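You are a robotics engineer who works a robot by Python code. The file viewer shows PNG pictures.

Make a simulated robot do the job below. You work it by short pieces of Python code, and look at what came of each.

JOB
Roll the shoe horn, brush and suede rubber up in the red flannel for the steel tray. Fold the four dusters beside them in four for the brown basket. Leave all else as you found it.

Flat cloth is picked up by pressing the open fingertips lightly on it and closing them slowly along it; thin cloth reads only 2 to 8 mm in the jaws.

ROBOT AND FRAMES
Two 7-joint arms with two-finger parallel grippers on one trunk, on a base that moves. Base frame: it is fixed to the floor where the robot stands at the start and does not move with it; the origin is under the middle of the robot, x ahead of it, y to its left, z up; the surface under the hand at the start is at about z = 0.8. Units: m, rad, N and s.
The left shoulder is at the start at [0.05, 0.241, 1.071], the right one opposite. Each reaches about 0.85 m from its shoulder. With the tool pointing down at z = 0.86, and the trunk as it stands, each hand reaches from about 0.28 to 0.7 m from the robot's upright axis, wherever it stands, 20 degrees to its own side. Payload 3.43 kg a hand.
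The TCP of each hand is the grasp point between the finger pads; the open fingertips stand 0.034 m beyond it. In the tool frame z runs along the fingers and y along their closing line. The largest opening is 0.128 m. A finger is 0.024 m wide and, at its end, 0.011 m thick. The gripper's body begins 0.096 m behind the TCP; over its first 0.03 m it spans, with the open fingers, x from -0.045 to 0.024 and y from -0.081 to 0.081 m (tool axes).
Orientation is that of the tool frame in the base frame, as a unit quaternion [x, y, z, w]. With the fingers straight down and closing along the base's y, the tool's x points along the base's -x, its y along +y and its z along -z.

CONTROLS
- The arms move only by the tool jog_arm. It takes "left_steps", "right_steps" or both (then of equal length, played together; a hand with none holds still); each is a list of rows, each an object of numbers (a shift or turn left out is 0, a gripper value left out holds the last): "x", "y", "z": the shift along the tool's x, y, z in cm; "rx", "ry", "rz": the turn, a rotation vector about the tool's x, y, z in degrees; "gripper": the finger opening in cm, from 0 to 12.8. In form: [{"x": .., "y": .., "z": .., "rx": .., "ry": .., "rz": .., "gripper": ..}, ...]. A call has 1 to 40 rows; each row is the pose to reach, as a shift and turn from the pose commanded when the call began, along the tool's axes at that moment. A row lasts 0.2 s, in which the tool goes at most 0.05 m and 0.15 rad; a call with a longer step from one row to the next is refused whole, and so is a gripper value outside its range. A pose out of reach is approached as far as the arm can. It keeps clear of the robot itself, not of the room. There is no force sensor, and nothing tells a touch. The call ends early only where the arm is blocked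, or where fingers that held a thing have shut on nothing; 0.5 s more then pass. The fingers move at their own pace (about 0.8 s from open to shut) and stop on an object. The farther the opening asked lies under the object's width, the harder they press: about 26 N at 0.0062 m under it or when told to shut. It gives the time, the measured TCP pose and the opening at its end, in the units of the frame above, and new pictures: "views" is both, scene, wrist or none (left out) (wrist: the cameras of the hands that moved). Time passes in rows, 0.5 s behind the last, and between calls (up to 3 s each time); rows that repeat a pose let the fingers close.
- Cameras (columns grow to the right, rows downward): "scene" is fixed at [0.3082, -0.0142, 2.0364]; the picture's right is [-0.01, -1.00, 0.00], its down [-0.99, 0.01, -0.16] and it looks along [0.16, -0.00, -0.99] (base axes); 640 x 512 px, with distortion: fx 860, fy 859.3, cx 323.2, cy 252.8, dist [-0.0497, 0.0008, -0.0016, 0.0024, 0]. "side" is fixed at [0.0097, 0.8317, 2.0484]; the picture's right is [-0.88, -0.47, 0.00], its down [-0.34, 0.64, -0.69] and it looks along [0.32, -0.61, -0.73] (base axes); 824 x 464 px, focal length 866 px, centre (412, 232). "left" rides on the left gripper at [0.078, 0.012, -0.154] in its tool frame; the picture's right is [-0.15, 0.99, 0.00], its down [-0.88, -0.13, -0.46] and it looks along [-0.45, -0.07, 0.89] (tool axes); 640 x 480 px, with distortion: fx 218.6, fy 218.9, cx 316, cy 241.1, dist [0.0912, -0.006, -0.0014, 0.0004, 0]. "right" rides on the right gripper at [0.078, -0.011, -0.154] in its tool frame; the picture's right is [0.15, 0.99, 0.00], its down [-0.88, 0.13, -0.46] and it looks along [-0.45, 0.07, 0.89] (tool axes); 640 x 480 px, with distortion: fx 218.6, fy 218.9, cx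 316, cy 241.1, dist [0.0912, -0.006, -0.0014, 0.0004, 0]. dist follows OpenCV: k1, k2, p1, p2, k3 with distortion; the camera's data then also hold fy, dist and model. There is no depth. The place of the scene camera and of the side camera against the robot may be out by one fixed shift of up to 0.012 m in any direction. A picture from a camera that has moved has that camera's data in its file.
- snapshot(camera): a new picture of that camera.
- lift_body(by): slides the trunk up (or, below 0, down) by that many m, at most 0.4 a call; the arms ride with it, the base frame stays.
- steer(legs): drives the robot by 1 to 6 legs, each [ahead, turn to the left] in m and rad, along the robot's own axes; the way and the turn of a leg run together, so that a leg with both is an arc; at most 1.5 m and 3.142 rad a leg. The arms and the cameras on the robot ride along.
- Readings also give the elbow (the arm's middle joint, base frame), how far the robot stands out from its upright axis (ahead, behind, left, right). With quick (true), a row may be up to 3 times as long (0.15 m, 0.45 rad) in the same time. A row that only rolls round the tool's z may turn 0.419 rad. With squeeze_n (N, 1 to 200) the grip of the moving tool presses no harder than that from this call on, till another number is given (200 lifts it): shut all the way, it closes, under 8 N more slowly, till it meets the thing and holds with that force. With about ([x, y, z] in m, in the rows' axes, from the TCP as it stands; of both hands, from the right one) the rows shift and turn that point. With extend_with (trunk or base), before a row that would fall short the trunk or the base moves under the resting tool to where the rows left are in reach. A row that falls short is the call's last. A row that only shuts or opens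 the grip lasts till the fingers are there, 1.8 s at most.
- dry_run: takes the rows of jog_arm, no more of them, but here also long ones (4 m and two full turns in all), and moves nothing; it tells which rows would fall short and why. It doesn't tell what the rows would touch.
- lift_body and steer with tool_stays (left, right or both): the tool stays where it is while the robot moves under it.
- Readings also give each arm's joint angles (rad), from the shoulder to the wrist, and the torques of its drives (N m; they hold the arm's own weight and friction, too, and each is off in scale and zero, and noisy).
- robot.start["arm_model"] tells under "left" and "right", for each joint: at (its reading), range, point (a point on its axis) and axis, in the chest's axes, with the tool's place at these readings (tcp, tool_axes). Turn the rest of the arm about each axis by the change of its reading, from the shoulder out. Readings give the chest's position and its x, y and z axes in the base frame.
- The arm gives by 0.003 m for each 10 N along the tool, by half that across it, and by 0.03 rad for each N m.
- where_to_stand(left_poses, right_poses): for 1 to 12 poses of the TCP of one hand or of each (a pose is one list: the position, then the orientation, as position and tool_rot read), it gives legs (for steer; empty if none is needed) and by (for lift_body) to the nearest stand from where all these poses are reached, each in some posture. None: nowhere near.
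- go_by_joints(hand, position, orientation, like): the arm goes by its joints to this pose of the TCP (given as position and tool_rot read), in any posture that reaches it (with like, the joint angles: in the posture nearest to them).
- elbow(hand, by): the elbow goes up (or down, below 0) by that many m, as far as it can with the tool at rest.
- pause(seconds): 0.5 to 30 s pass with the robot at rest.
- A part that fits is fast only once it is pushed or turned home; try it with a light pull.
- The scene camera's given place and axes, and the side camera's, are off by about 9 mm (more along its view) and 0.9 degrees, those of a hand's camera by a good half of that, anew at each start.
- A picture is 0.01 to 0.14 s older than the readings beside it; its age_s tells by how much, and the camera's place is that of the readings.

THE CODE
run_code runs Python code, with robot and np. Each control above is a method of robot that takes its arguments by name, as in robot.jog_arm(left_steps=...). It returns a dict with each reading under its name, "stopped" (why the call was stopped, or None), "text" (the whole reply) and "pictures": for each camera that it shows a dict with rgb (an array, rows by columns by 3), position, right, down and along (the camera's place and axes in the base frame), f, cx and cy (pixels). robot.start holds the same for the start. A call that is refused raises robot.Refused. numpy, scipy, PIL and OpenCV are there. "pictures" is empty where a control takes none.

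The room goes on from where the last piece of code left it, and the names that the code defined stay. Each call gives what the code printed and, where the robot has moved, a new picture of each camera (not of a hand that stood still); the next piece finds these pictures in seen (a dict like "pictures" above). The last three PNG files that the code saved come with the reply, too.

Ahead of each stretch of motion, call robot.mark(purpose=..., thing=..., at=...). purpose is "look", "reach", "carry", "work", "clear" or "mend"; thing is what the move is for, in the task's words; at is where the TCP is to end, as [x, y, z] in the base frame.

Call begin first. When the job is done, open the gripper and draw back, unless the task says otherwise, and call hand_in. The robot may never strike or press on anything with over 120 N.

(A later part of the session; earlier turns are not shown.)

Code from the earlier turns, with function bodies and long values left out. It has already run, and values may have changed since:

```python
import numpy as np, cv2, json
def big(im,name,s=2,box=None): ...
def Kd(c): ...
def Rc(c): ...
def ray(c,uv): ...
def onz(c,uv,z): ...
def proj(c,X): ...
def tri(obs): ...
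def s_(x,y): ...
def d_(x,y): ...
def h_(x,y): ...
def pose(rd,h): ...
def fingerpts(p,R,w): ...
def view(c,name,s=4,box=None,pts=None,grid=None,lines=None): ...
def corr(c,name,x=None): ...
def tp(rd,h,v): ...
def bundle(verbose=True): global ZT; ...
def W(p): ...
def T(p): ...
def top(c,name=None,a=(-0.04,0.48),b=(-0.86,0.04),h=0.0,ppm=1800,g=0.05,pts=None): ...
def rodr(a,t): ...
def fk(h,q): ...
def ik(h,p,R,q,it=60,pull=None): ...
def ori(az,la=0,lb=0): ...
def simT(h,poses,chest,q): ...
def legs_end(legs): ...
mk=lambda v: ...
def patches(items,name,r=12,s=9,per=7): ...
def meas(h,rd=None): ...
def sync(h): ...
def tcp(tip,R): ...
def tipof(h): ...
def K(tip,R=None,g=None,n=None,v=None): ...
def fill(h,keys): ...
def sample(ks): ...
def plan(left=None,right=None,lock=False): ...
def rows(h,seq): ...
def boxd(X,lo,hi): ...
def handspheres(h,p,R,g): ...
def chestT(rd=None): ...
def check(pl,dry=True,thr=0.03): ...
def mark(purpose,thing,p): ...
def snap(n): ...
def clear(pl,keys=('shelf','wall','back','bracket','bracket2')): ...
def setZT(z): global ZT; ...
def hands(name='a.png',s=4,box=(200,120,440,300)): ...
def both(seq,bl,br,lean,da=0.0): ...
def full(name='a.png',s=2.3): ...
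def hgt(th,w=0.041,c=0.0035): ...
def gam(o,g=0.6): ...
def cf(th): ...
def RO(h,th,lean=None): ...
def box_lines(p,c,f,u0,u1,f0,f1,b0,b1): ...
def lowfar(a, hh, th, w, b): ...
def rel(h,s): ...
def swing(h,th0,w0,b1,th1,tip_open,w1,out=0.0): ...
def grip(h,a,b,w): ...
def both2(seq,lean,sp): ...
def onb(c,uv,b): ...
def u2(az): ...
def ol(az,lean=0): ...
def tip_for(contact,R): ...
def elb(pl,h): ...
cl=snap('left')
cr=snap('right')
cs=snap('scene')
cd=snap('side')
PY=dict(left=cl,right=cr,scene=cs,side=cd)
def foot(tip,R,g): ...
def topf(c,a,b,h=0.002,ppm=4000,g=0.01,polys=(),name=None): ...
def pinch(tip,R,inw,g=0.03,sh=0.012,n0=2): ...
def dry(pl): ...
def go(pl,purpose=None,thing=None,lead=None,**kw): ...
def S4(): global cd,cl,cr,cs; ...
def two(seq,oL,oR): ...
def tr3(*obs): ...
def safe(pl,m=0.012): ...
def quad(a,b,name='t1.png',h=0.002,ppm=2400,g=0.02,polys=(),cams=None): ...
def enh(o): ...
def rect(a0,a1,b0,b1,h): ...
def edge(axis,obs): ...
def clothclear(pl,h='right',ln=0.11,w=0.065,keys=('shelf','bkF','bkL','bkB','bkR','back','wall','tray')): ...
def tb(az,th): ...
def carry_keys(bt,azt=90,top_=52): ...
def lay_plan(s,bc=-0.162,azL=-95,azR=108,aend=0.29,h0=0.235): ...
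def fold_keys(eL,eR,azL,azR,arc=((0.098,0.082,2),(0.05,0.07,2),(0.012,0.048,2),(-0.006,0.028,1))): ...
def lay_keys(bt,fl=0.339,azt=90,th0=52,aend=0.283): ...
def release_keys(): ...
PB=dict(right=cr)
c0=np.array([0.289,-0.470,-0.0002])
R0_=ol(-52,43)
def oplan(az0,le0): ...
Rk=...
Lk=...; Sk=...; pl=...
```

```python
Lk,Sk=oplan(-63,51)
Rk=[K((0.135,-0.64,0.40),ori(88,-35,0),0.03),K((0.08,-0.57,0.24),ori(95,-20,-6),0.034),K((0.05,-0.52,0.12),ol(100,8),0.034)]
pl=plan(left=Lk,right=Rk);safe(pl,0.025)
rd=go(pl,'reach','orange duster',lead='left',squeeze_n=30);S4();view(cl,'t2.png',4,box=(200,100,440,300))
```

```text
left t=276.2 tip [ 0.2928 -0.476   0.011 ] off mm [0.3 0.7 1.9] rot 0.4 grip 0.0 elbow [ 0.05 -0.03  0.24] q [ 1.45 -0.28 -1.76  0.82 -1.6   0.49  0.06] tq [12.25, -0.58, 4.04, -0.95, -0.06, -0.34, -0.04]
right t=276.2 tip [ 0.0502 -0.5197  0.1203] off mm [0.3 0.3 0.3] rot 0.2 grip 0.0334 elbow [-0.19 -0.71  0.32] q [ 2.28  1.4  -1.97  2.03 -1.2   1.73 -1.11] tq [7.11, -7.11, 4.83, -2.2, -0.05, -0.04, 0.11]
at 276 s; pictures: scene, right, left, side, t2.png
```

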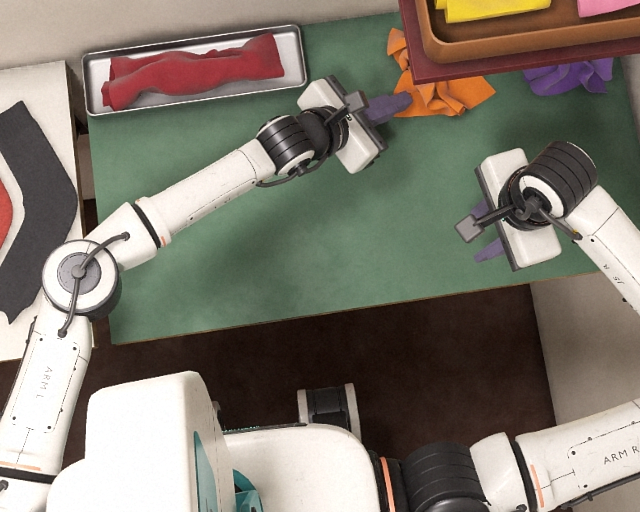

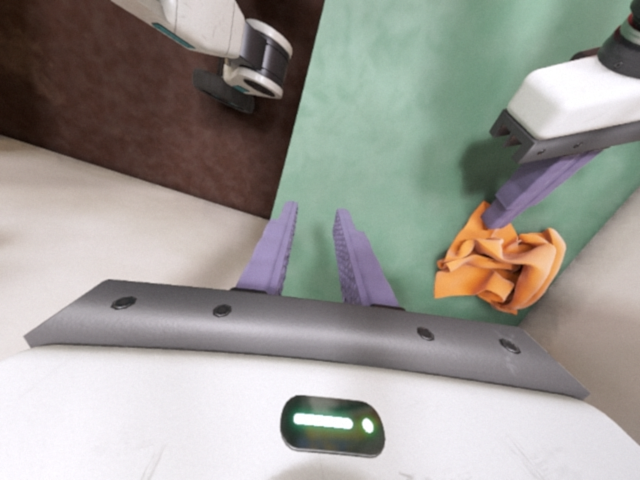

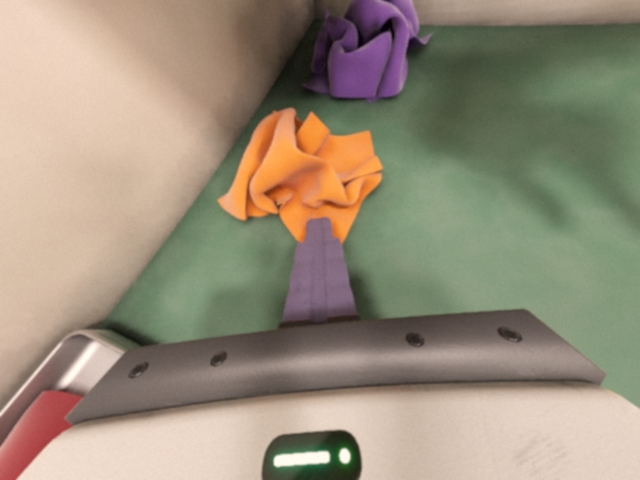

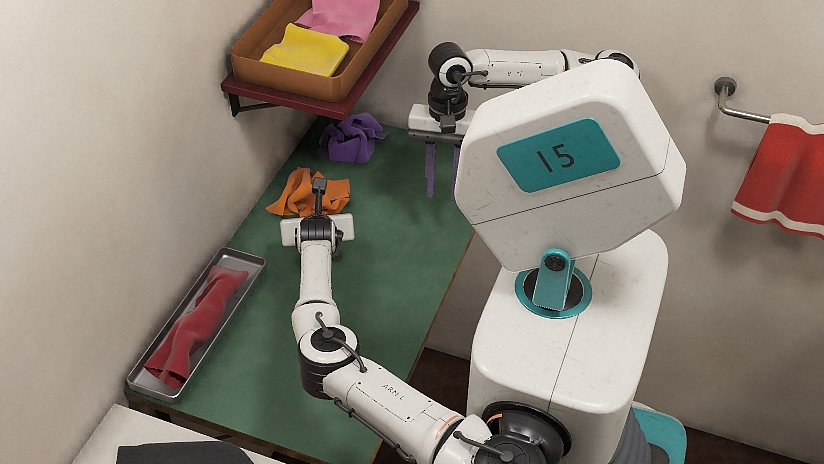

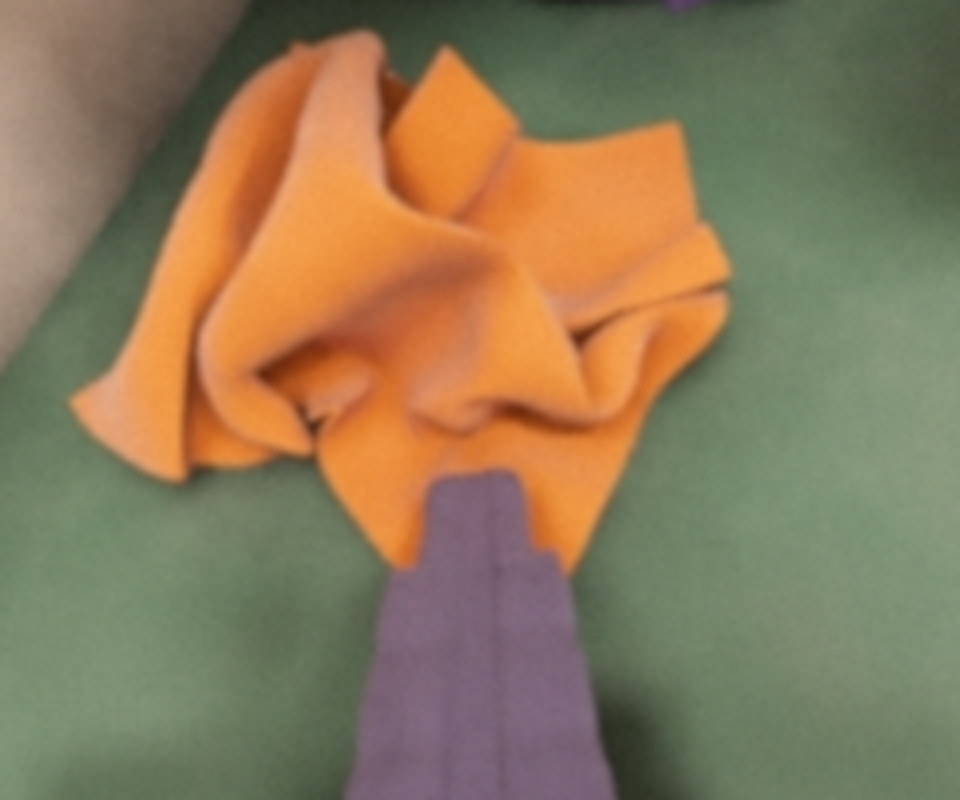

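```python
PO=dict(left=cl,right=cr,side=cd,scene=cs)
pl=plan(left=Sk);safe(pl)
rd=go(pl,'carry','orange duster');S4();quad((-0.02,0.36),(-0.48,-0.08),ppm=2000)
```

```text
left t=279.5 tip [ 0.0918 -0.1418  0.0024] off mm [-1.7 -1.3  2.3] rot 0.7 grip 0.0 elbow [0.05 0.16 0.36] q [ 1.9   0.35 -1.93  1.92 -1.37  1.18  0.22] tq [10.02, 0.22, 3.76, -2.29, 0.08, 0.47, -0.13]
at 279 s; pictures: scene, left, side, t1.png
```

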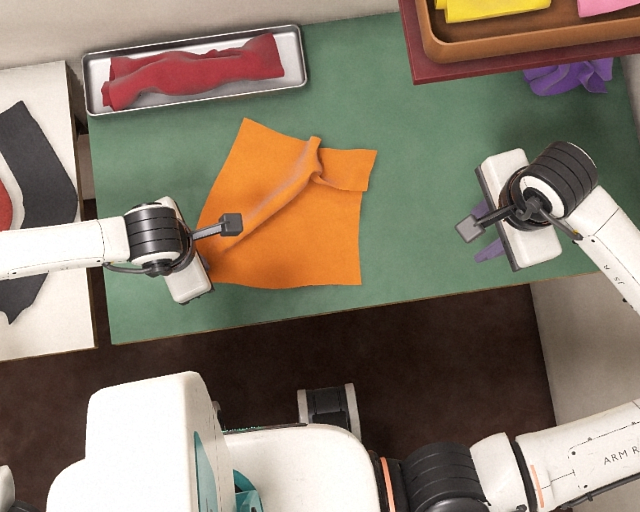

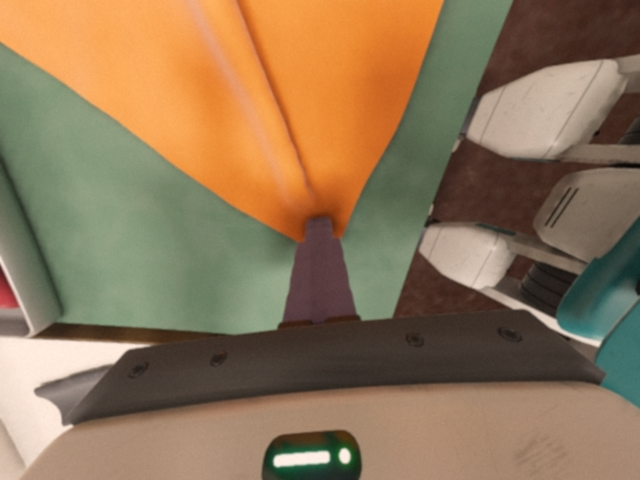

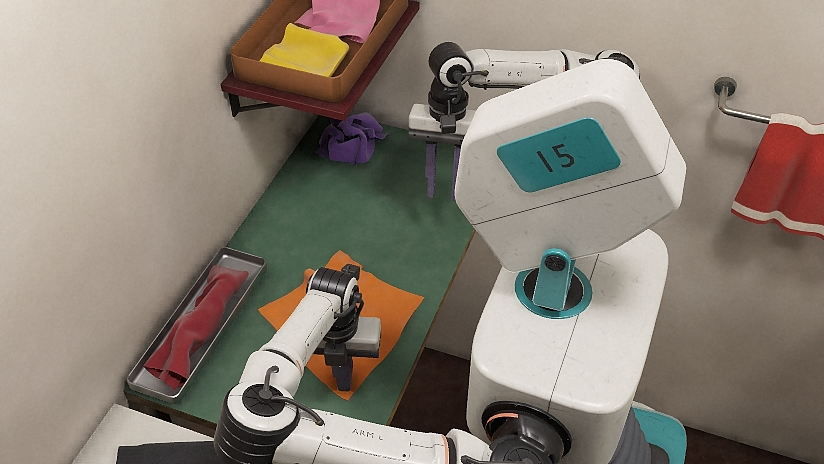

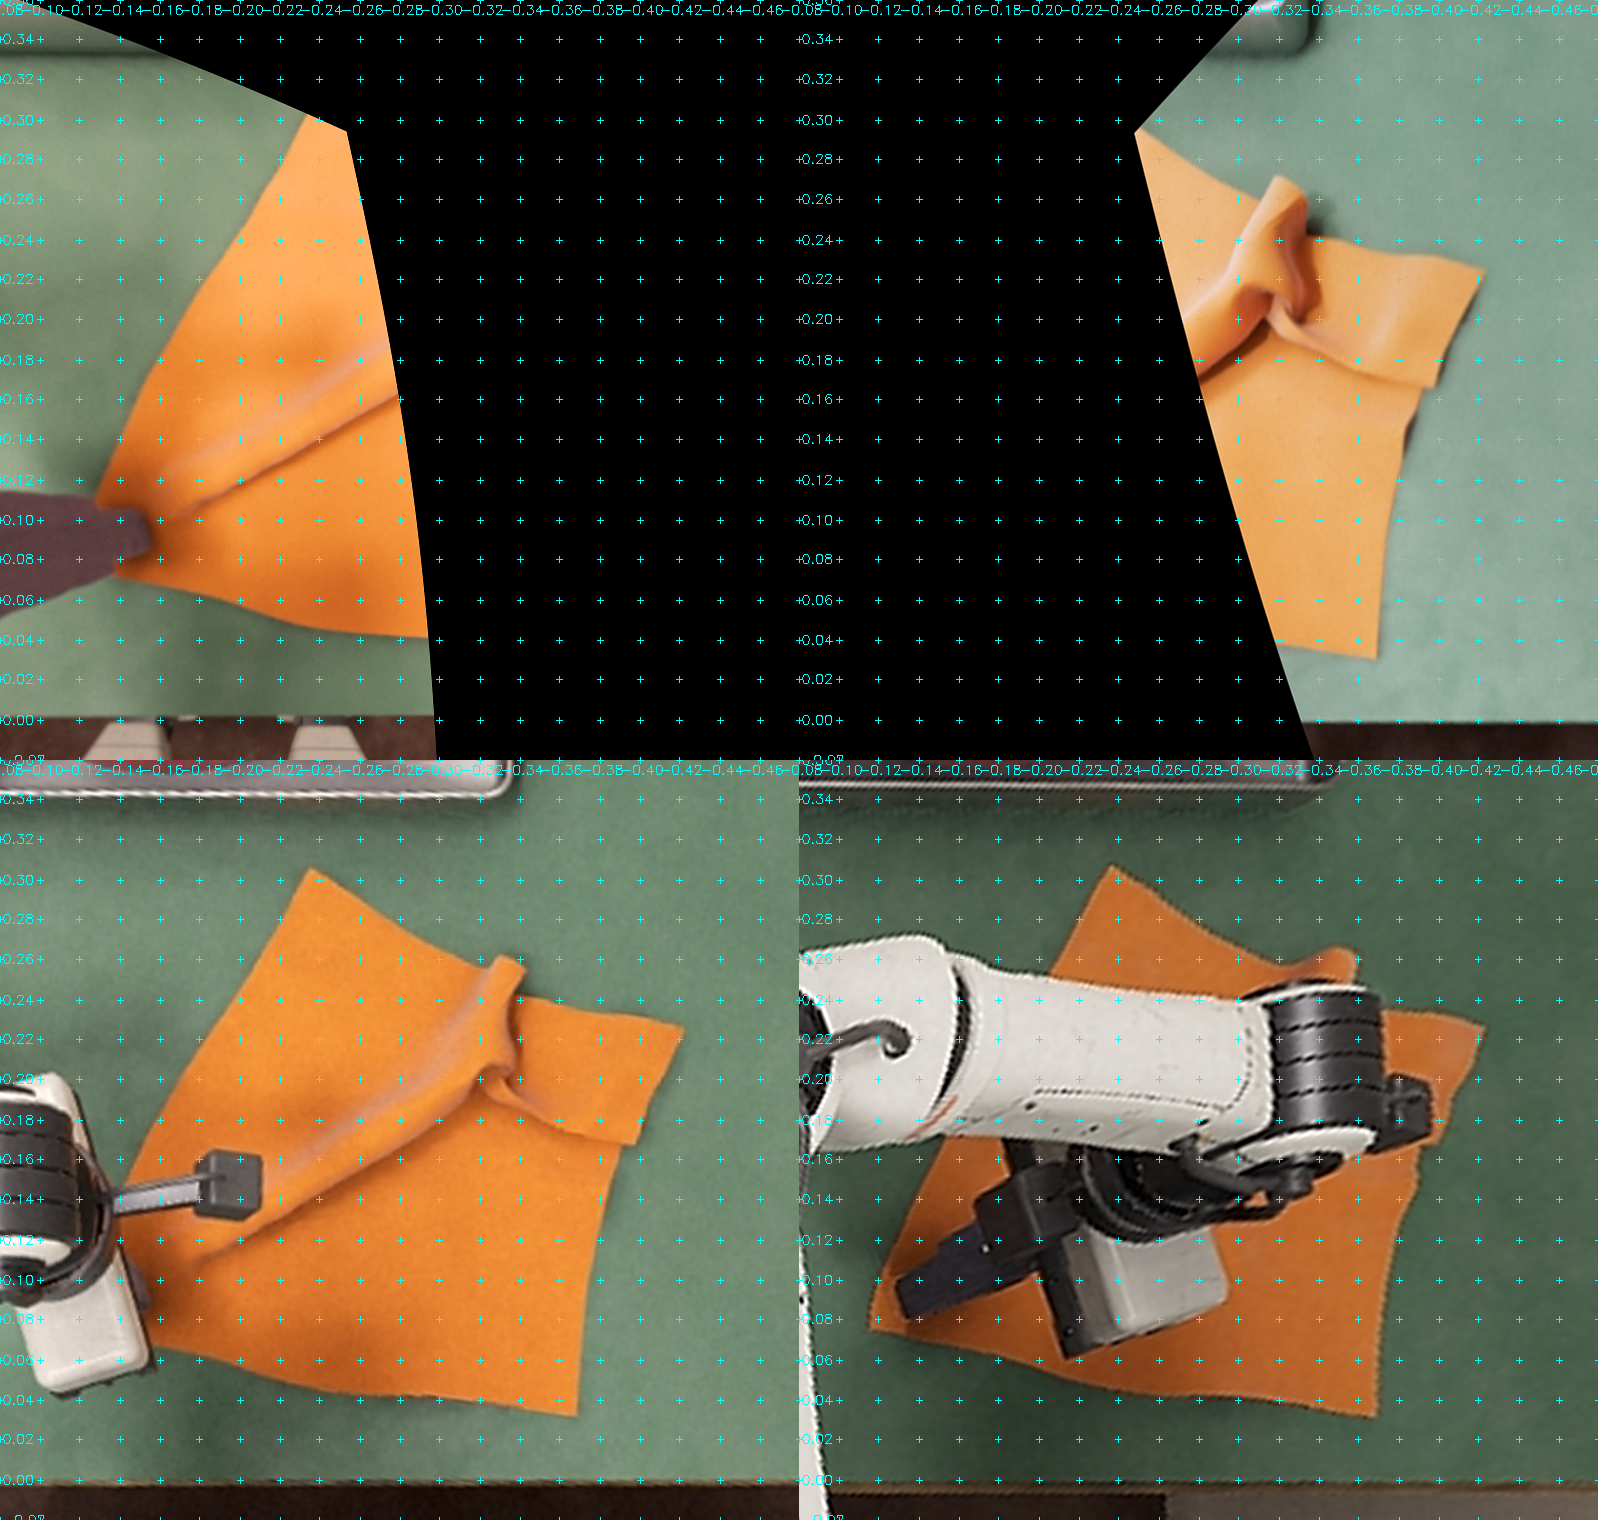

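```python
def corner_grip(C,a1,a2,off=18,d1=0.025,d2=0.0145):
    """C corner, a1 azimuth of the side edge, a2 of the edge to be held"""
    s=np.sign((a2-a1+180)%360-180);cl_=a1+s*off
    return np.array([C[0],C[1],-0.0005])+d1*u2(a1)+d2*u2(a2),cl_
tL,iL=corner_grip((0.075,-0.114),-20,-98,off=14);tR,iR=corner_grip((0.0315,-0.3685),-2,82,off=16);print(tL,iL,tR,iR)
RL_=ol(iL-90,2);RR_=ol(iR+90,2)
Lk=[K(tipof('left')+[0,0,0.016],None,0.004,n=1),K(tL+[0,0,0.024],ol(iL-75,2),0.033,n=5)]+pinch(tL,RL_,iL,0.033,sh=0.008,n0=2)
Rk=[K(tipof('right')+[0,0.02,-0.01],n=1),K(tR+[0,-0.012,0.035],RR_,0.033,n=5)]+pinch(tR,RR_,iR,0.033,sh=0.008,n0=2)
pl=plan(left=Lk,right=Rk,lock=True);safe(pl)
rd=go(pl,'reach','orange duster',squeeze_n=20);hands('t2.png')
```

```text
[ 0.0965 -0.1369 -0.0005] -34 [ 0.0585 -0.355  -0.0005] 14
left t=284.3 tip [ 0.1002 -0.1415  0.002 ] off mm [-2.9  0.   2.5] rot 0.5 grip 0.0023 elbow [0.06 0.15 0.35] q [ 1.82  0.33 -1.86  1.84 -1.36  1.28 -0.7 ] tq [10.46, -0.11, 4.71, -2.19, -0.19, -0.26, -0.07]
right t=284.3 tip [ 0.0664 -0.3531  0.0024] off mm [0.2 0.1 2.9] rot 0.2 grip 0.0023 elbow [-0.04 -0.63  0.36] q [ 1.99  0.83 -2.07  2.18 -1.41  1.24 -0.59] tq [8.17, -3.17, 2.98, -2.08, -0.59, -0.09, 0.11]
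at 284 s; pictures: scene, right, left, side, t2.png
```

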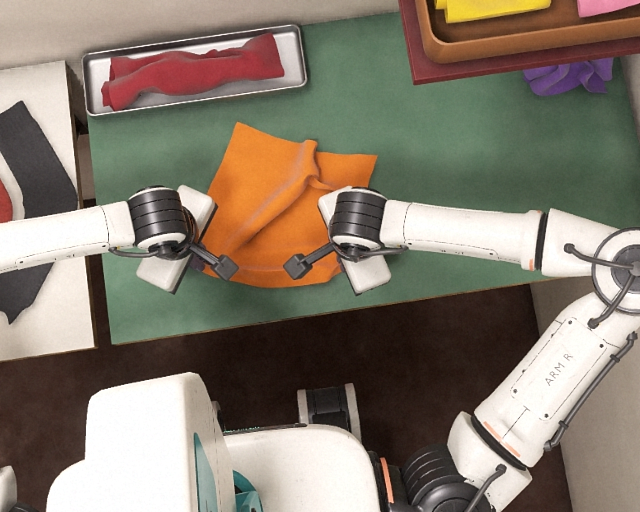

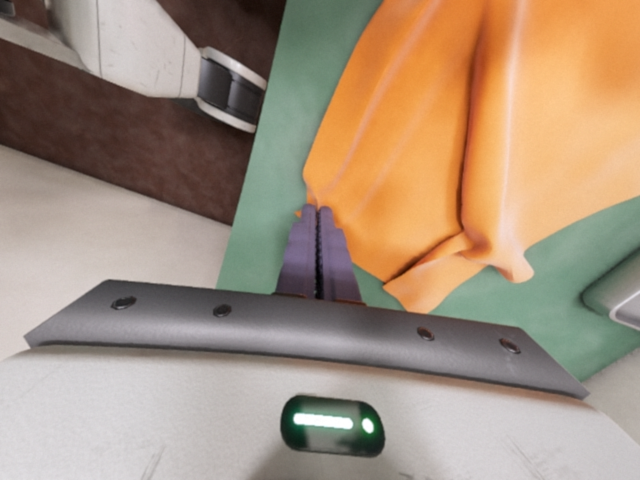

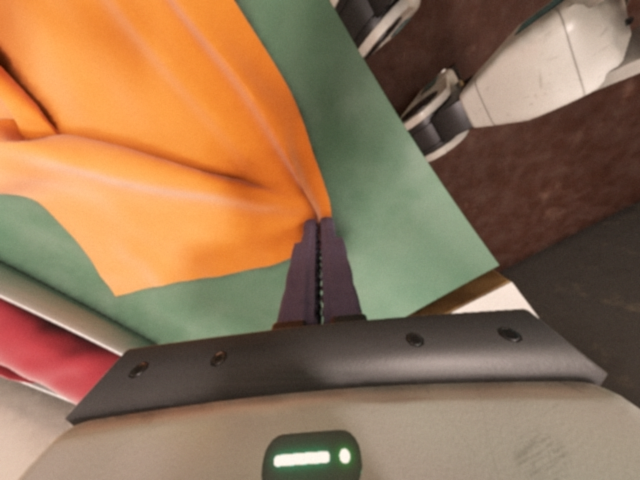

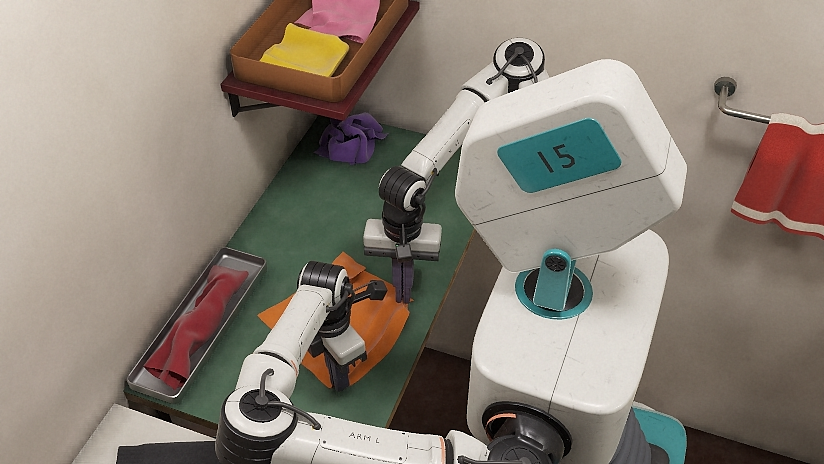

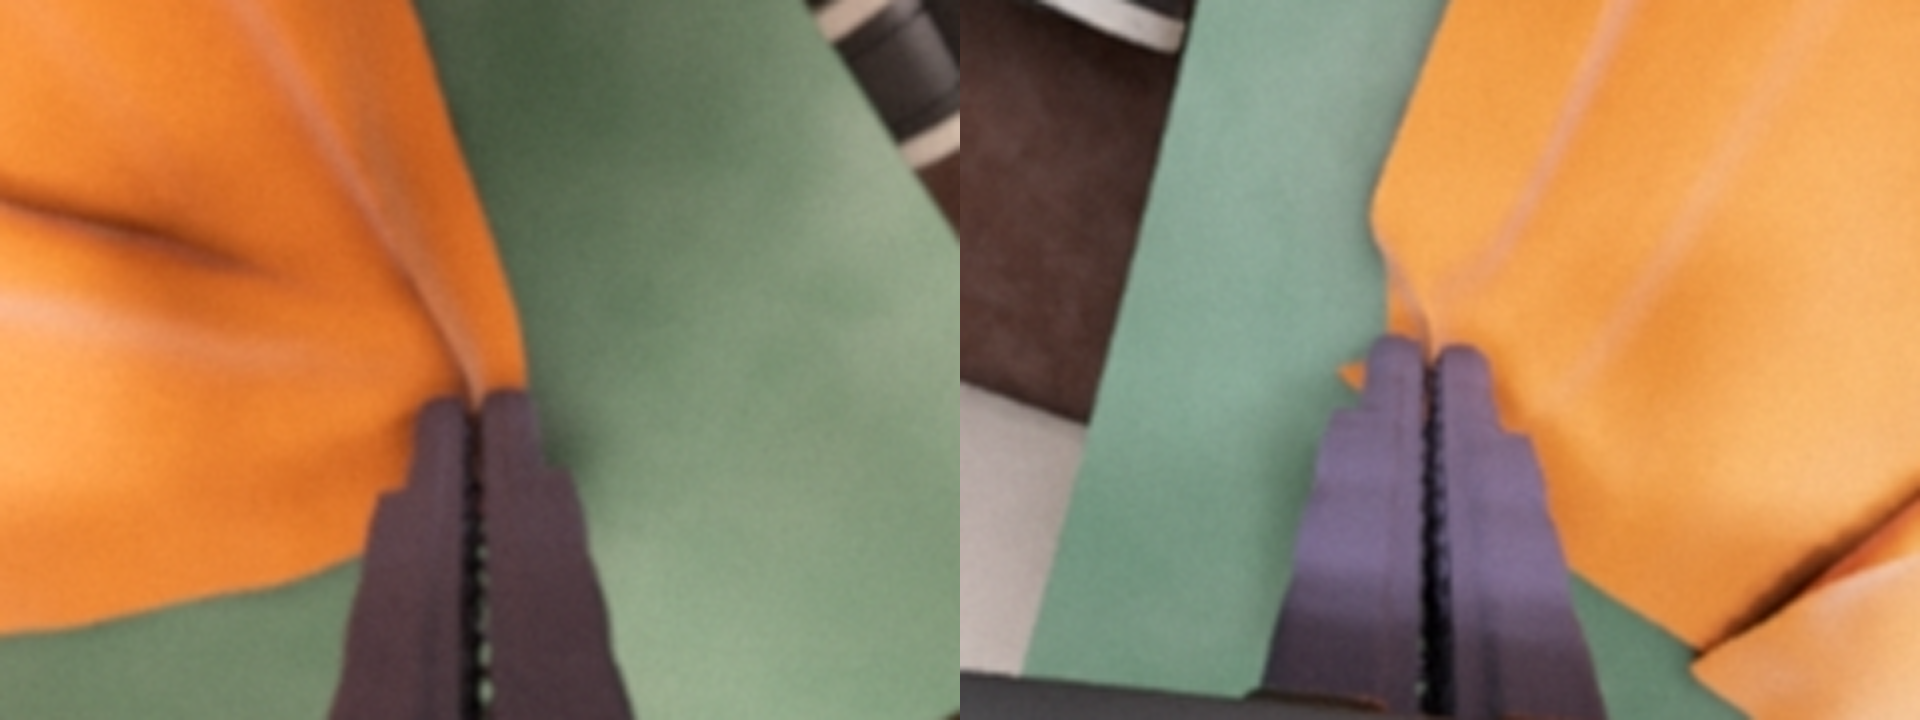

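```python
seq=[(0.078,-0.236,0.214,0.05,2),(0.062,-0.195,0.218,0.17,4),(0.055,-0.172,0.219,0.26,3)]
oL=[ori(-120,0,6),ori(-113,-5,16),ori(-110,-8,20)];oR=[ori(106,0,-6),ori(109,-5,-16),ori(110,-8,-20)]
Lk,Rk=two(seq,oL,oR);Lk[0]['tip'][0]+=0.012;Rk[0]['tip'][0]-=0.012
pl=plan(left=Lk,right=Rk,lock=True);safe(pl)
rd=go(pl,'work','orange duster');S4();view(cd,'t1.png',4,box=(250,170,470,440))
```

```text
left t=286.6 tip [ 0.0531 -0.0627  0.2605] off mm [-1.8  0.   0.5] rot 0.7 grip 0.0023 elbow [-0.07  0.3   0.41] q [ 2.25  0.88 -1.49  2.06 -0.92  1.49 -0.62] tq [8.75, -2.23, 5.0, -5.01, -0.08, 0.31, -0.03]
right t=286.6 tip [ 0.0551 -0.2811  0.2616] off mm [0.2 0.2 1.6] rot 0.5 grip 0.0025 elbow [-0.1  -0.64  0.43] q [ 2.37  0.89 -1.65  2.02 -0.86  1.44 -0.75] tq [7.57, -4.0, 3.61, -4.93, -0.5, 0.34, 0.06]
at 287 s; pictures: scene, right, left, side, t1.png
```

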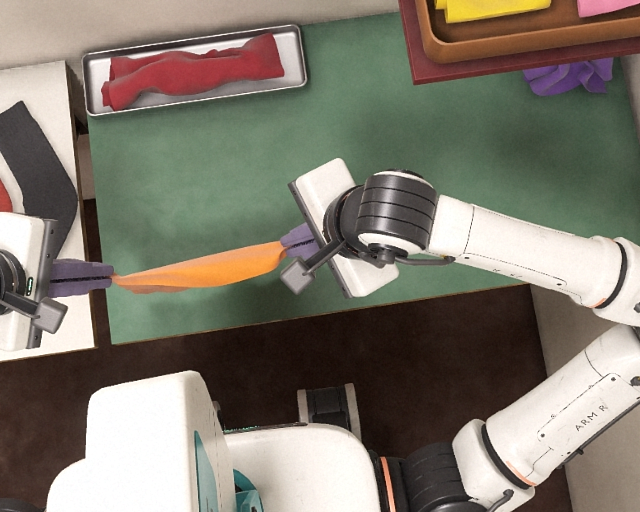

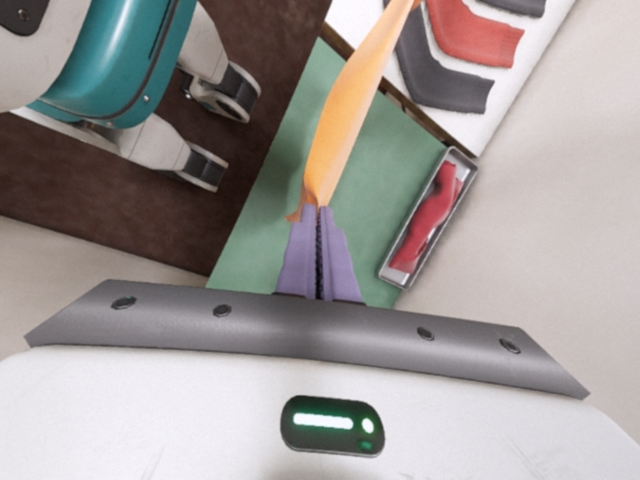

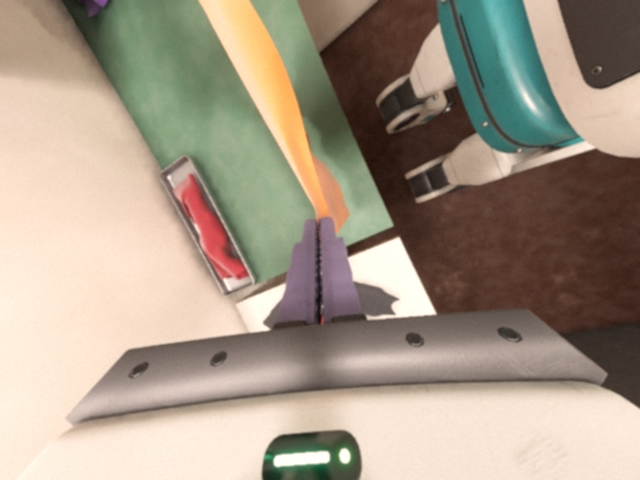

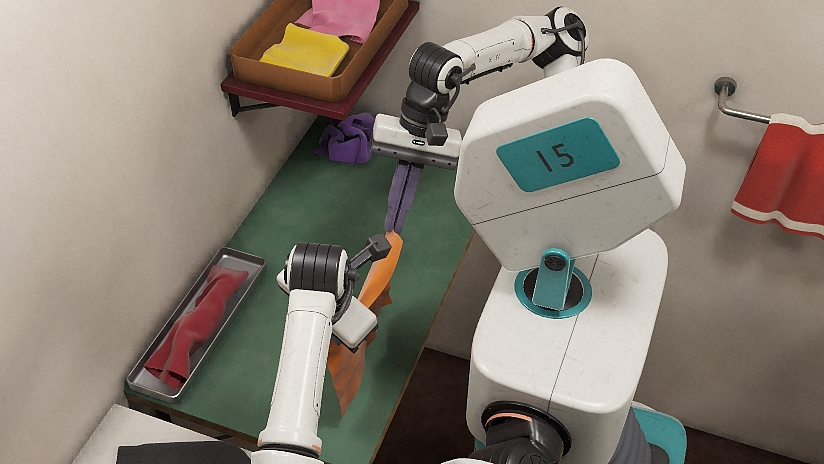

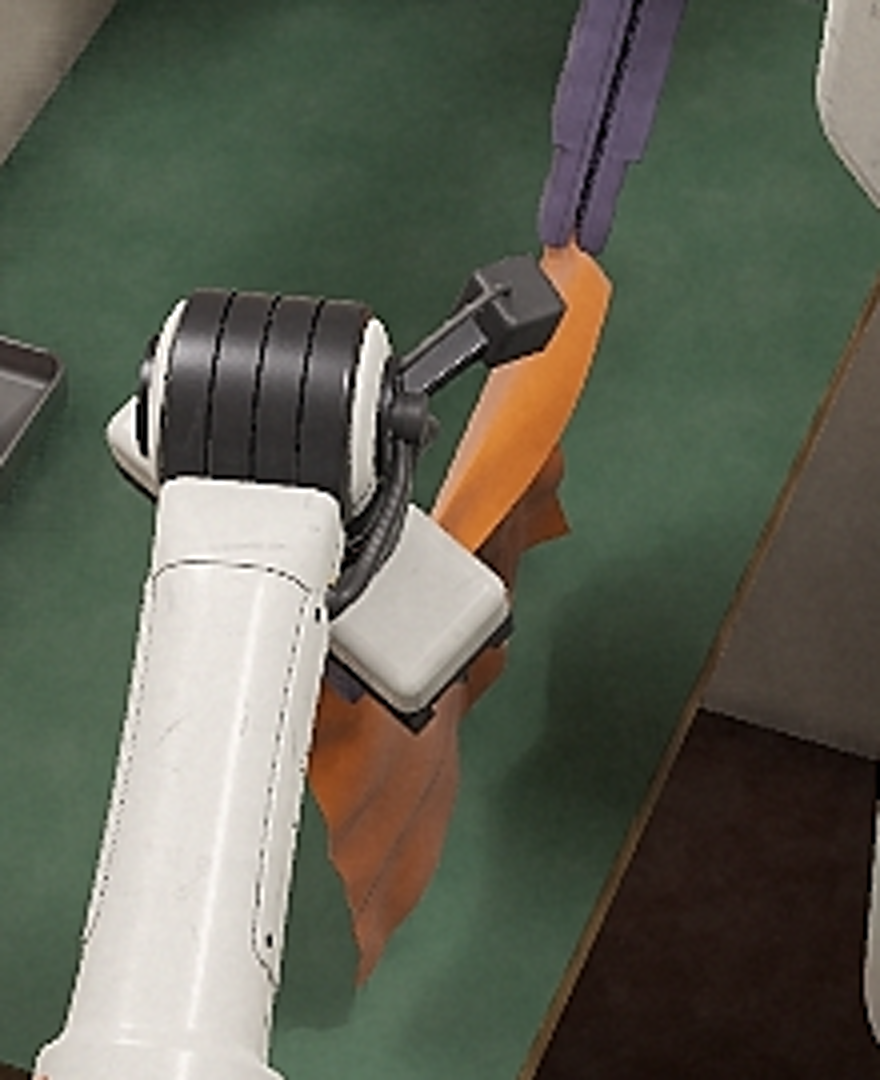

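```python
pl=lay_plan(0.221,azL=-110,azR=110);safe(pl)
rd=go(pl,'work','orange duster');S4();quad((0.06,0.34),(-0.33,0.0))
```

```text
left t=292.2 tip [ 0.2873 -0.0507  0.0744] off mm [-2.6  0.8 -0.6] rot 0.8 grip 0.0023 elbow [0.02 0.25 0.34] q [ 1.82  0.66 -1.77  1.62 -1.48  1.14 -0.97] tq [14.09, 0.98, 6.16, -2.57, -0.5, 0.07, -0.02]
right t=292.2 tip [ 0.2899 -0.271   0.0764] off mm [-0.   1.2  1.4] rot 0.6 grip 0.0025 elbow [ 0.01 -0.55  0.37] q [ 1.94  0.53 -1.93  1.59 -1.44  1.06 -0.94] tq [13.71, -0.23, 4.73, -3.36, -0.89, 0.23, 0.16]
at 292 s; pictures: scene, right, left, side, t1.png
```

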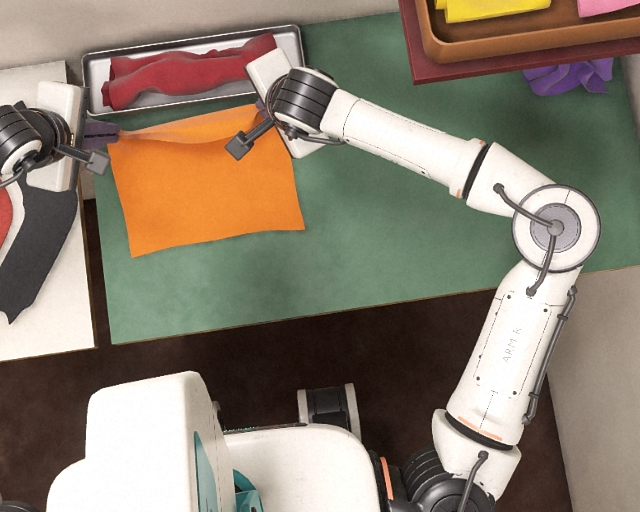

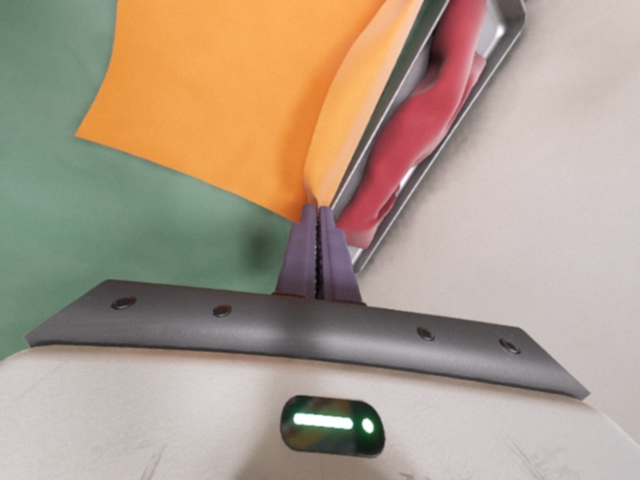

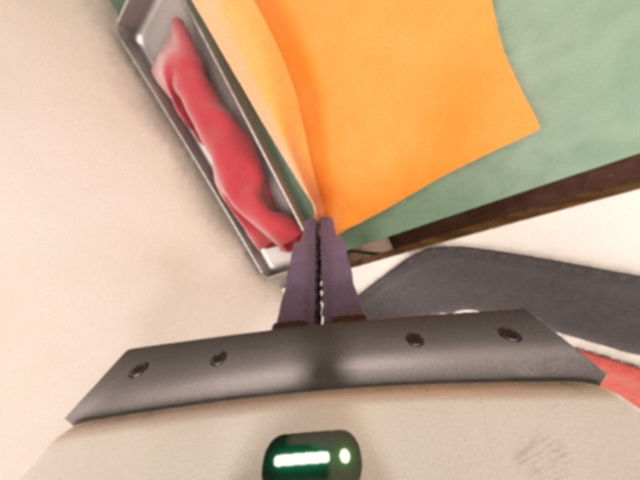

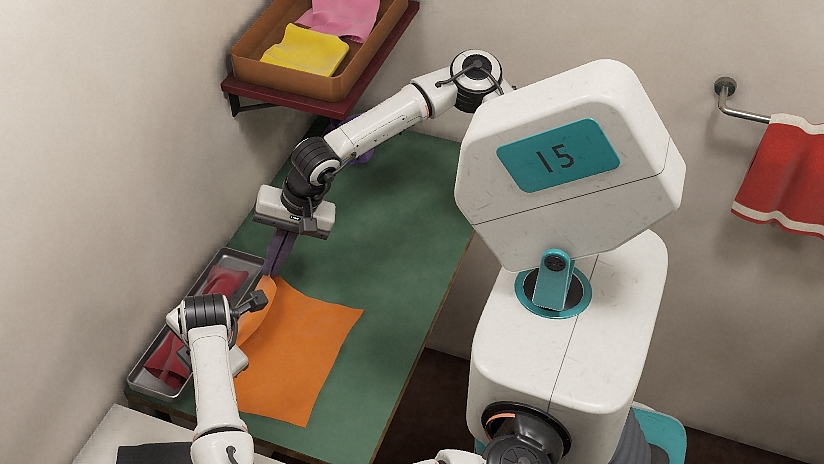

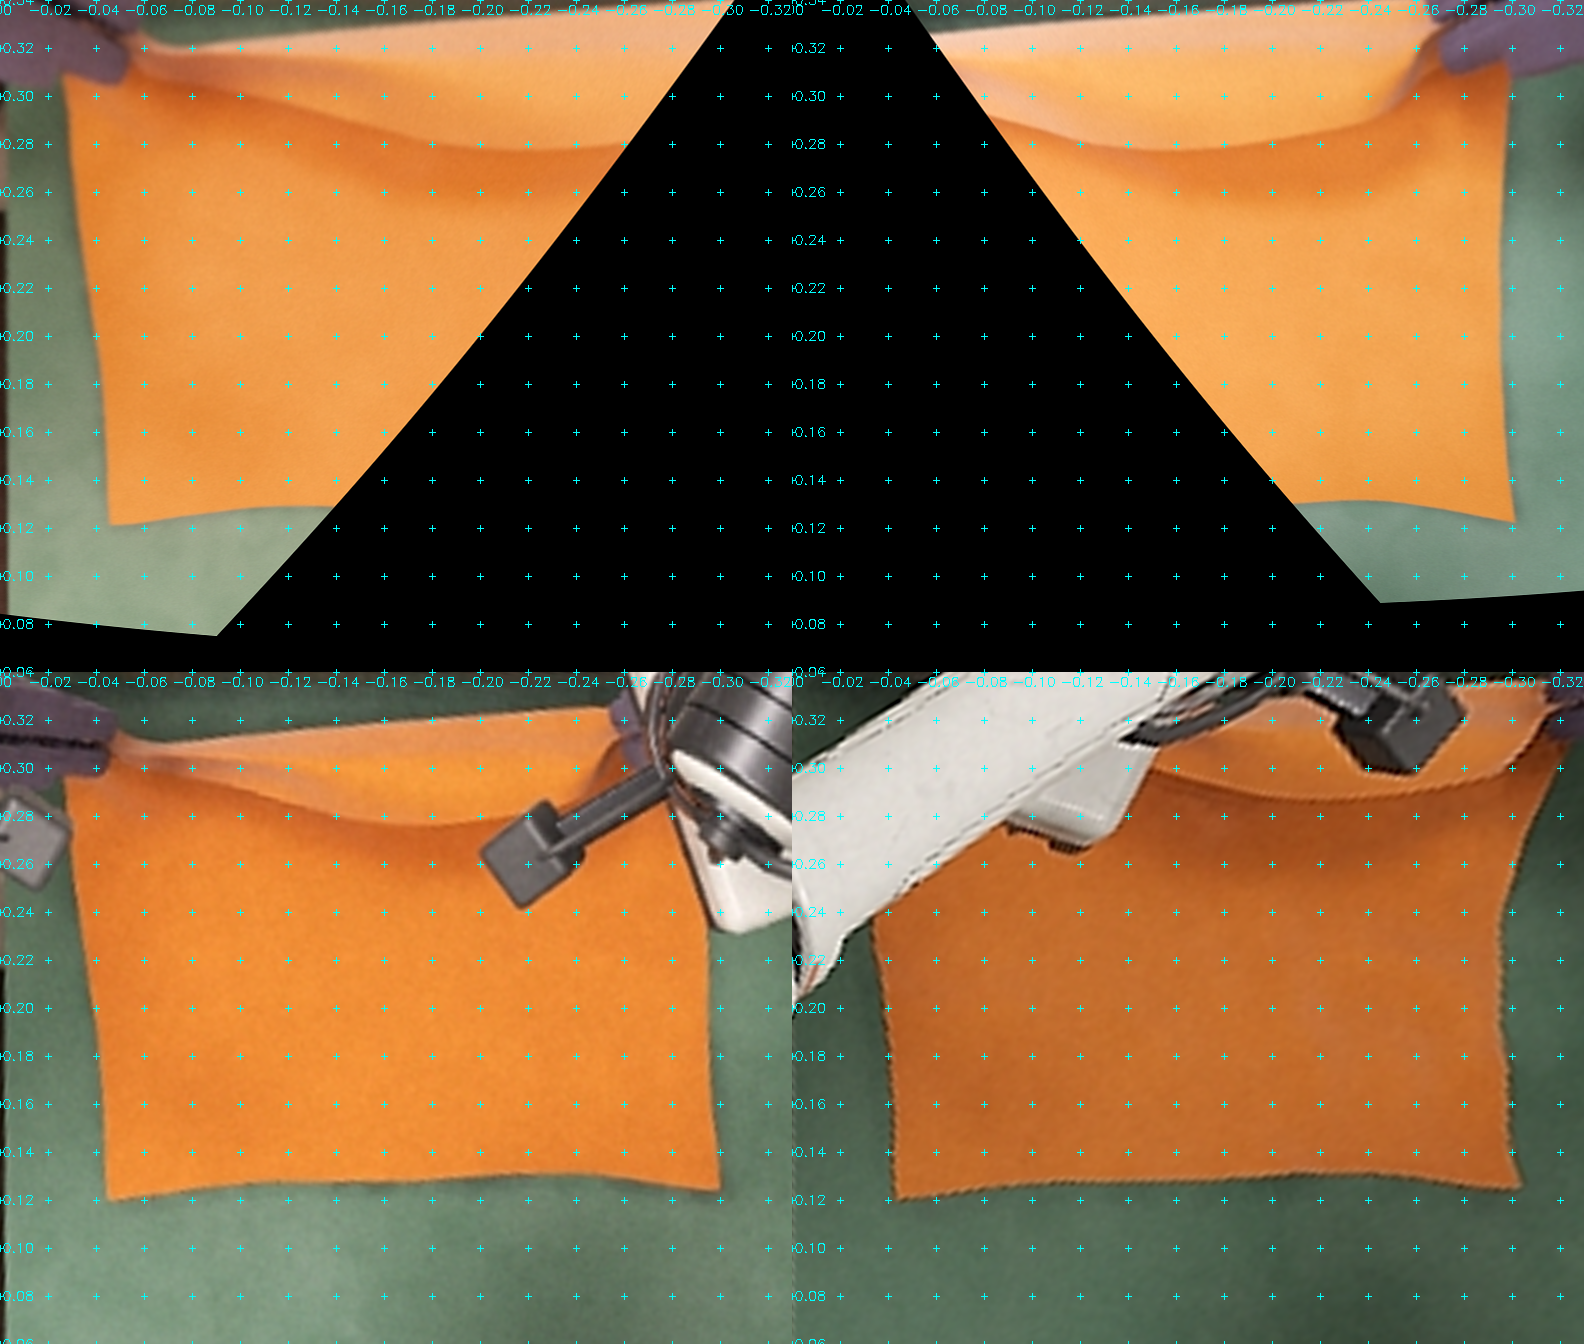

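```python
eL=np.array([0.164,-0.0625,0]);eR=np.array([0.162,-0.2815,0])
Lk,Rk=fold_keys(eL,eR,-108,108,arc=((0.09,0.078,2),(0.05,0.067,2),(0.02,0.043,2),(0.002,0.018,2)))
for k,d in zip(Lk+Rk,[0.005,0.002,0,0]*2): k['tip'][1]+=d
pl=plan(left=Lk,right=Rk,lock=True);safe(pl)
rd=go(pl,'work','orange duster');S4();quad((0.08,0.30),(-0.33,-0.01),ppm=2600);full('t2.png')
```

```text
left t=294.3 tip [ 0.1636 -0.0624  0.0172] off mm [-2.3  0.2 -0.8] rot 0.6 grip 0.0023 elbow [0.03 0.22 0.34] q [ 1.81  0.57 -1.85  1.77 -1.36  1.33 -0.71] tq [12.67, -0.34, 5.93, -1.99, -0.07, 0.27, -0.03]
right t=294.3 tip [ 0.1636 -0.2816  0.0186] off mm [-0.3 -0.4  0.6] rot 0.5 grip 0.0023 elbow [ 0.02 -0.55  0.36] q [ 1.92  0.52 -1.98  1.74 -1.27  1.24 -0.79] tq [12.45, -1.77, 4.96, -3.07, -0.3, 0.45, 0.15]
at 294 s; pictures: scene, right, left, side, t1.png, t2.png
```

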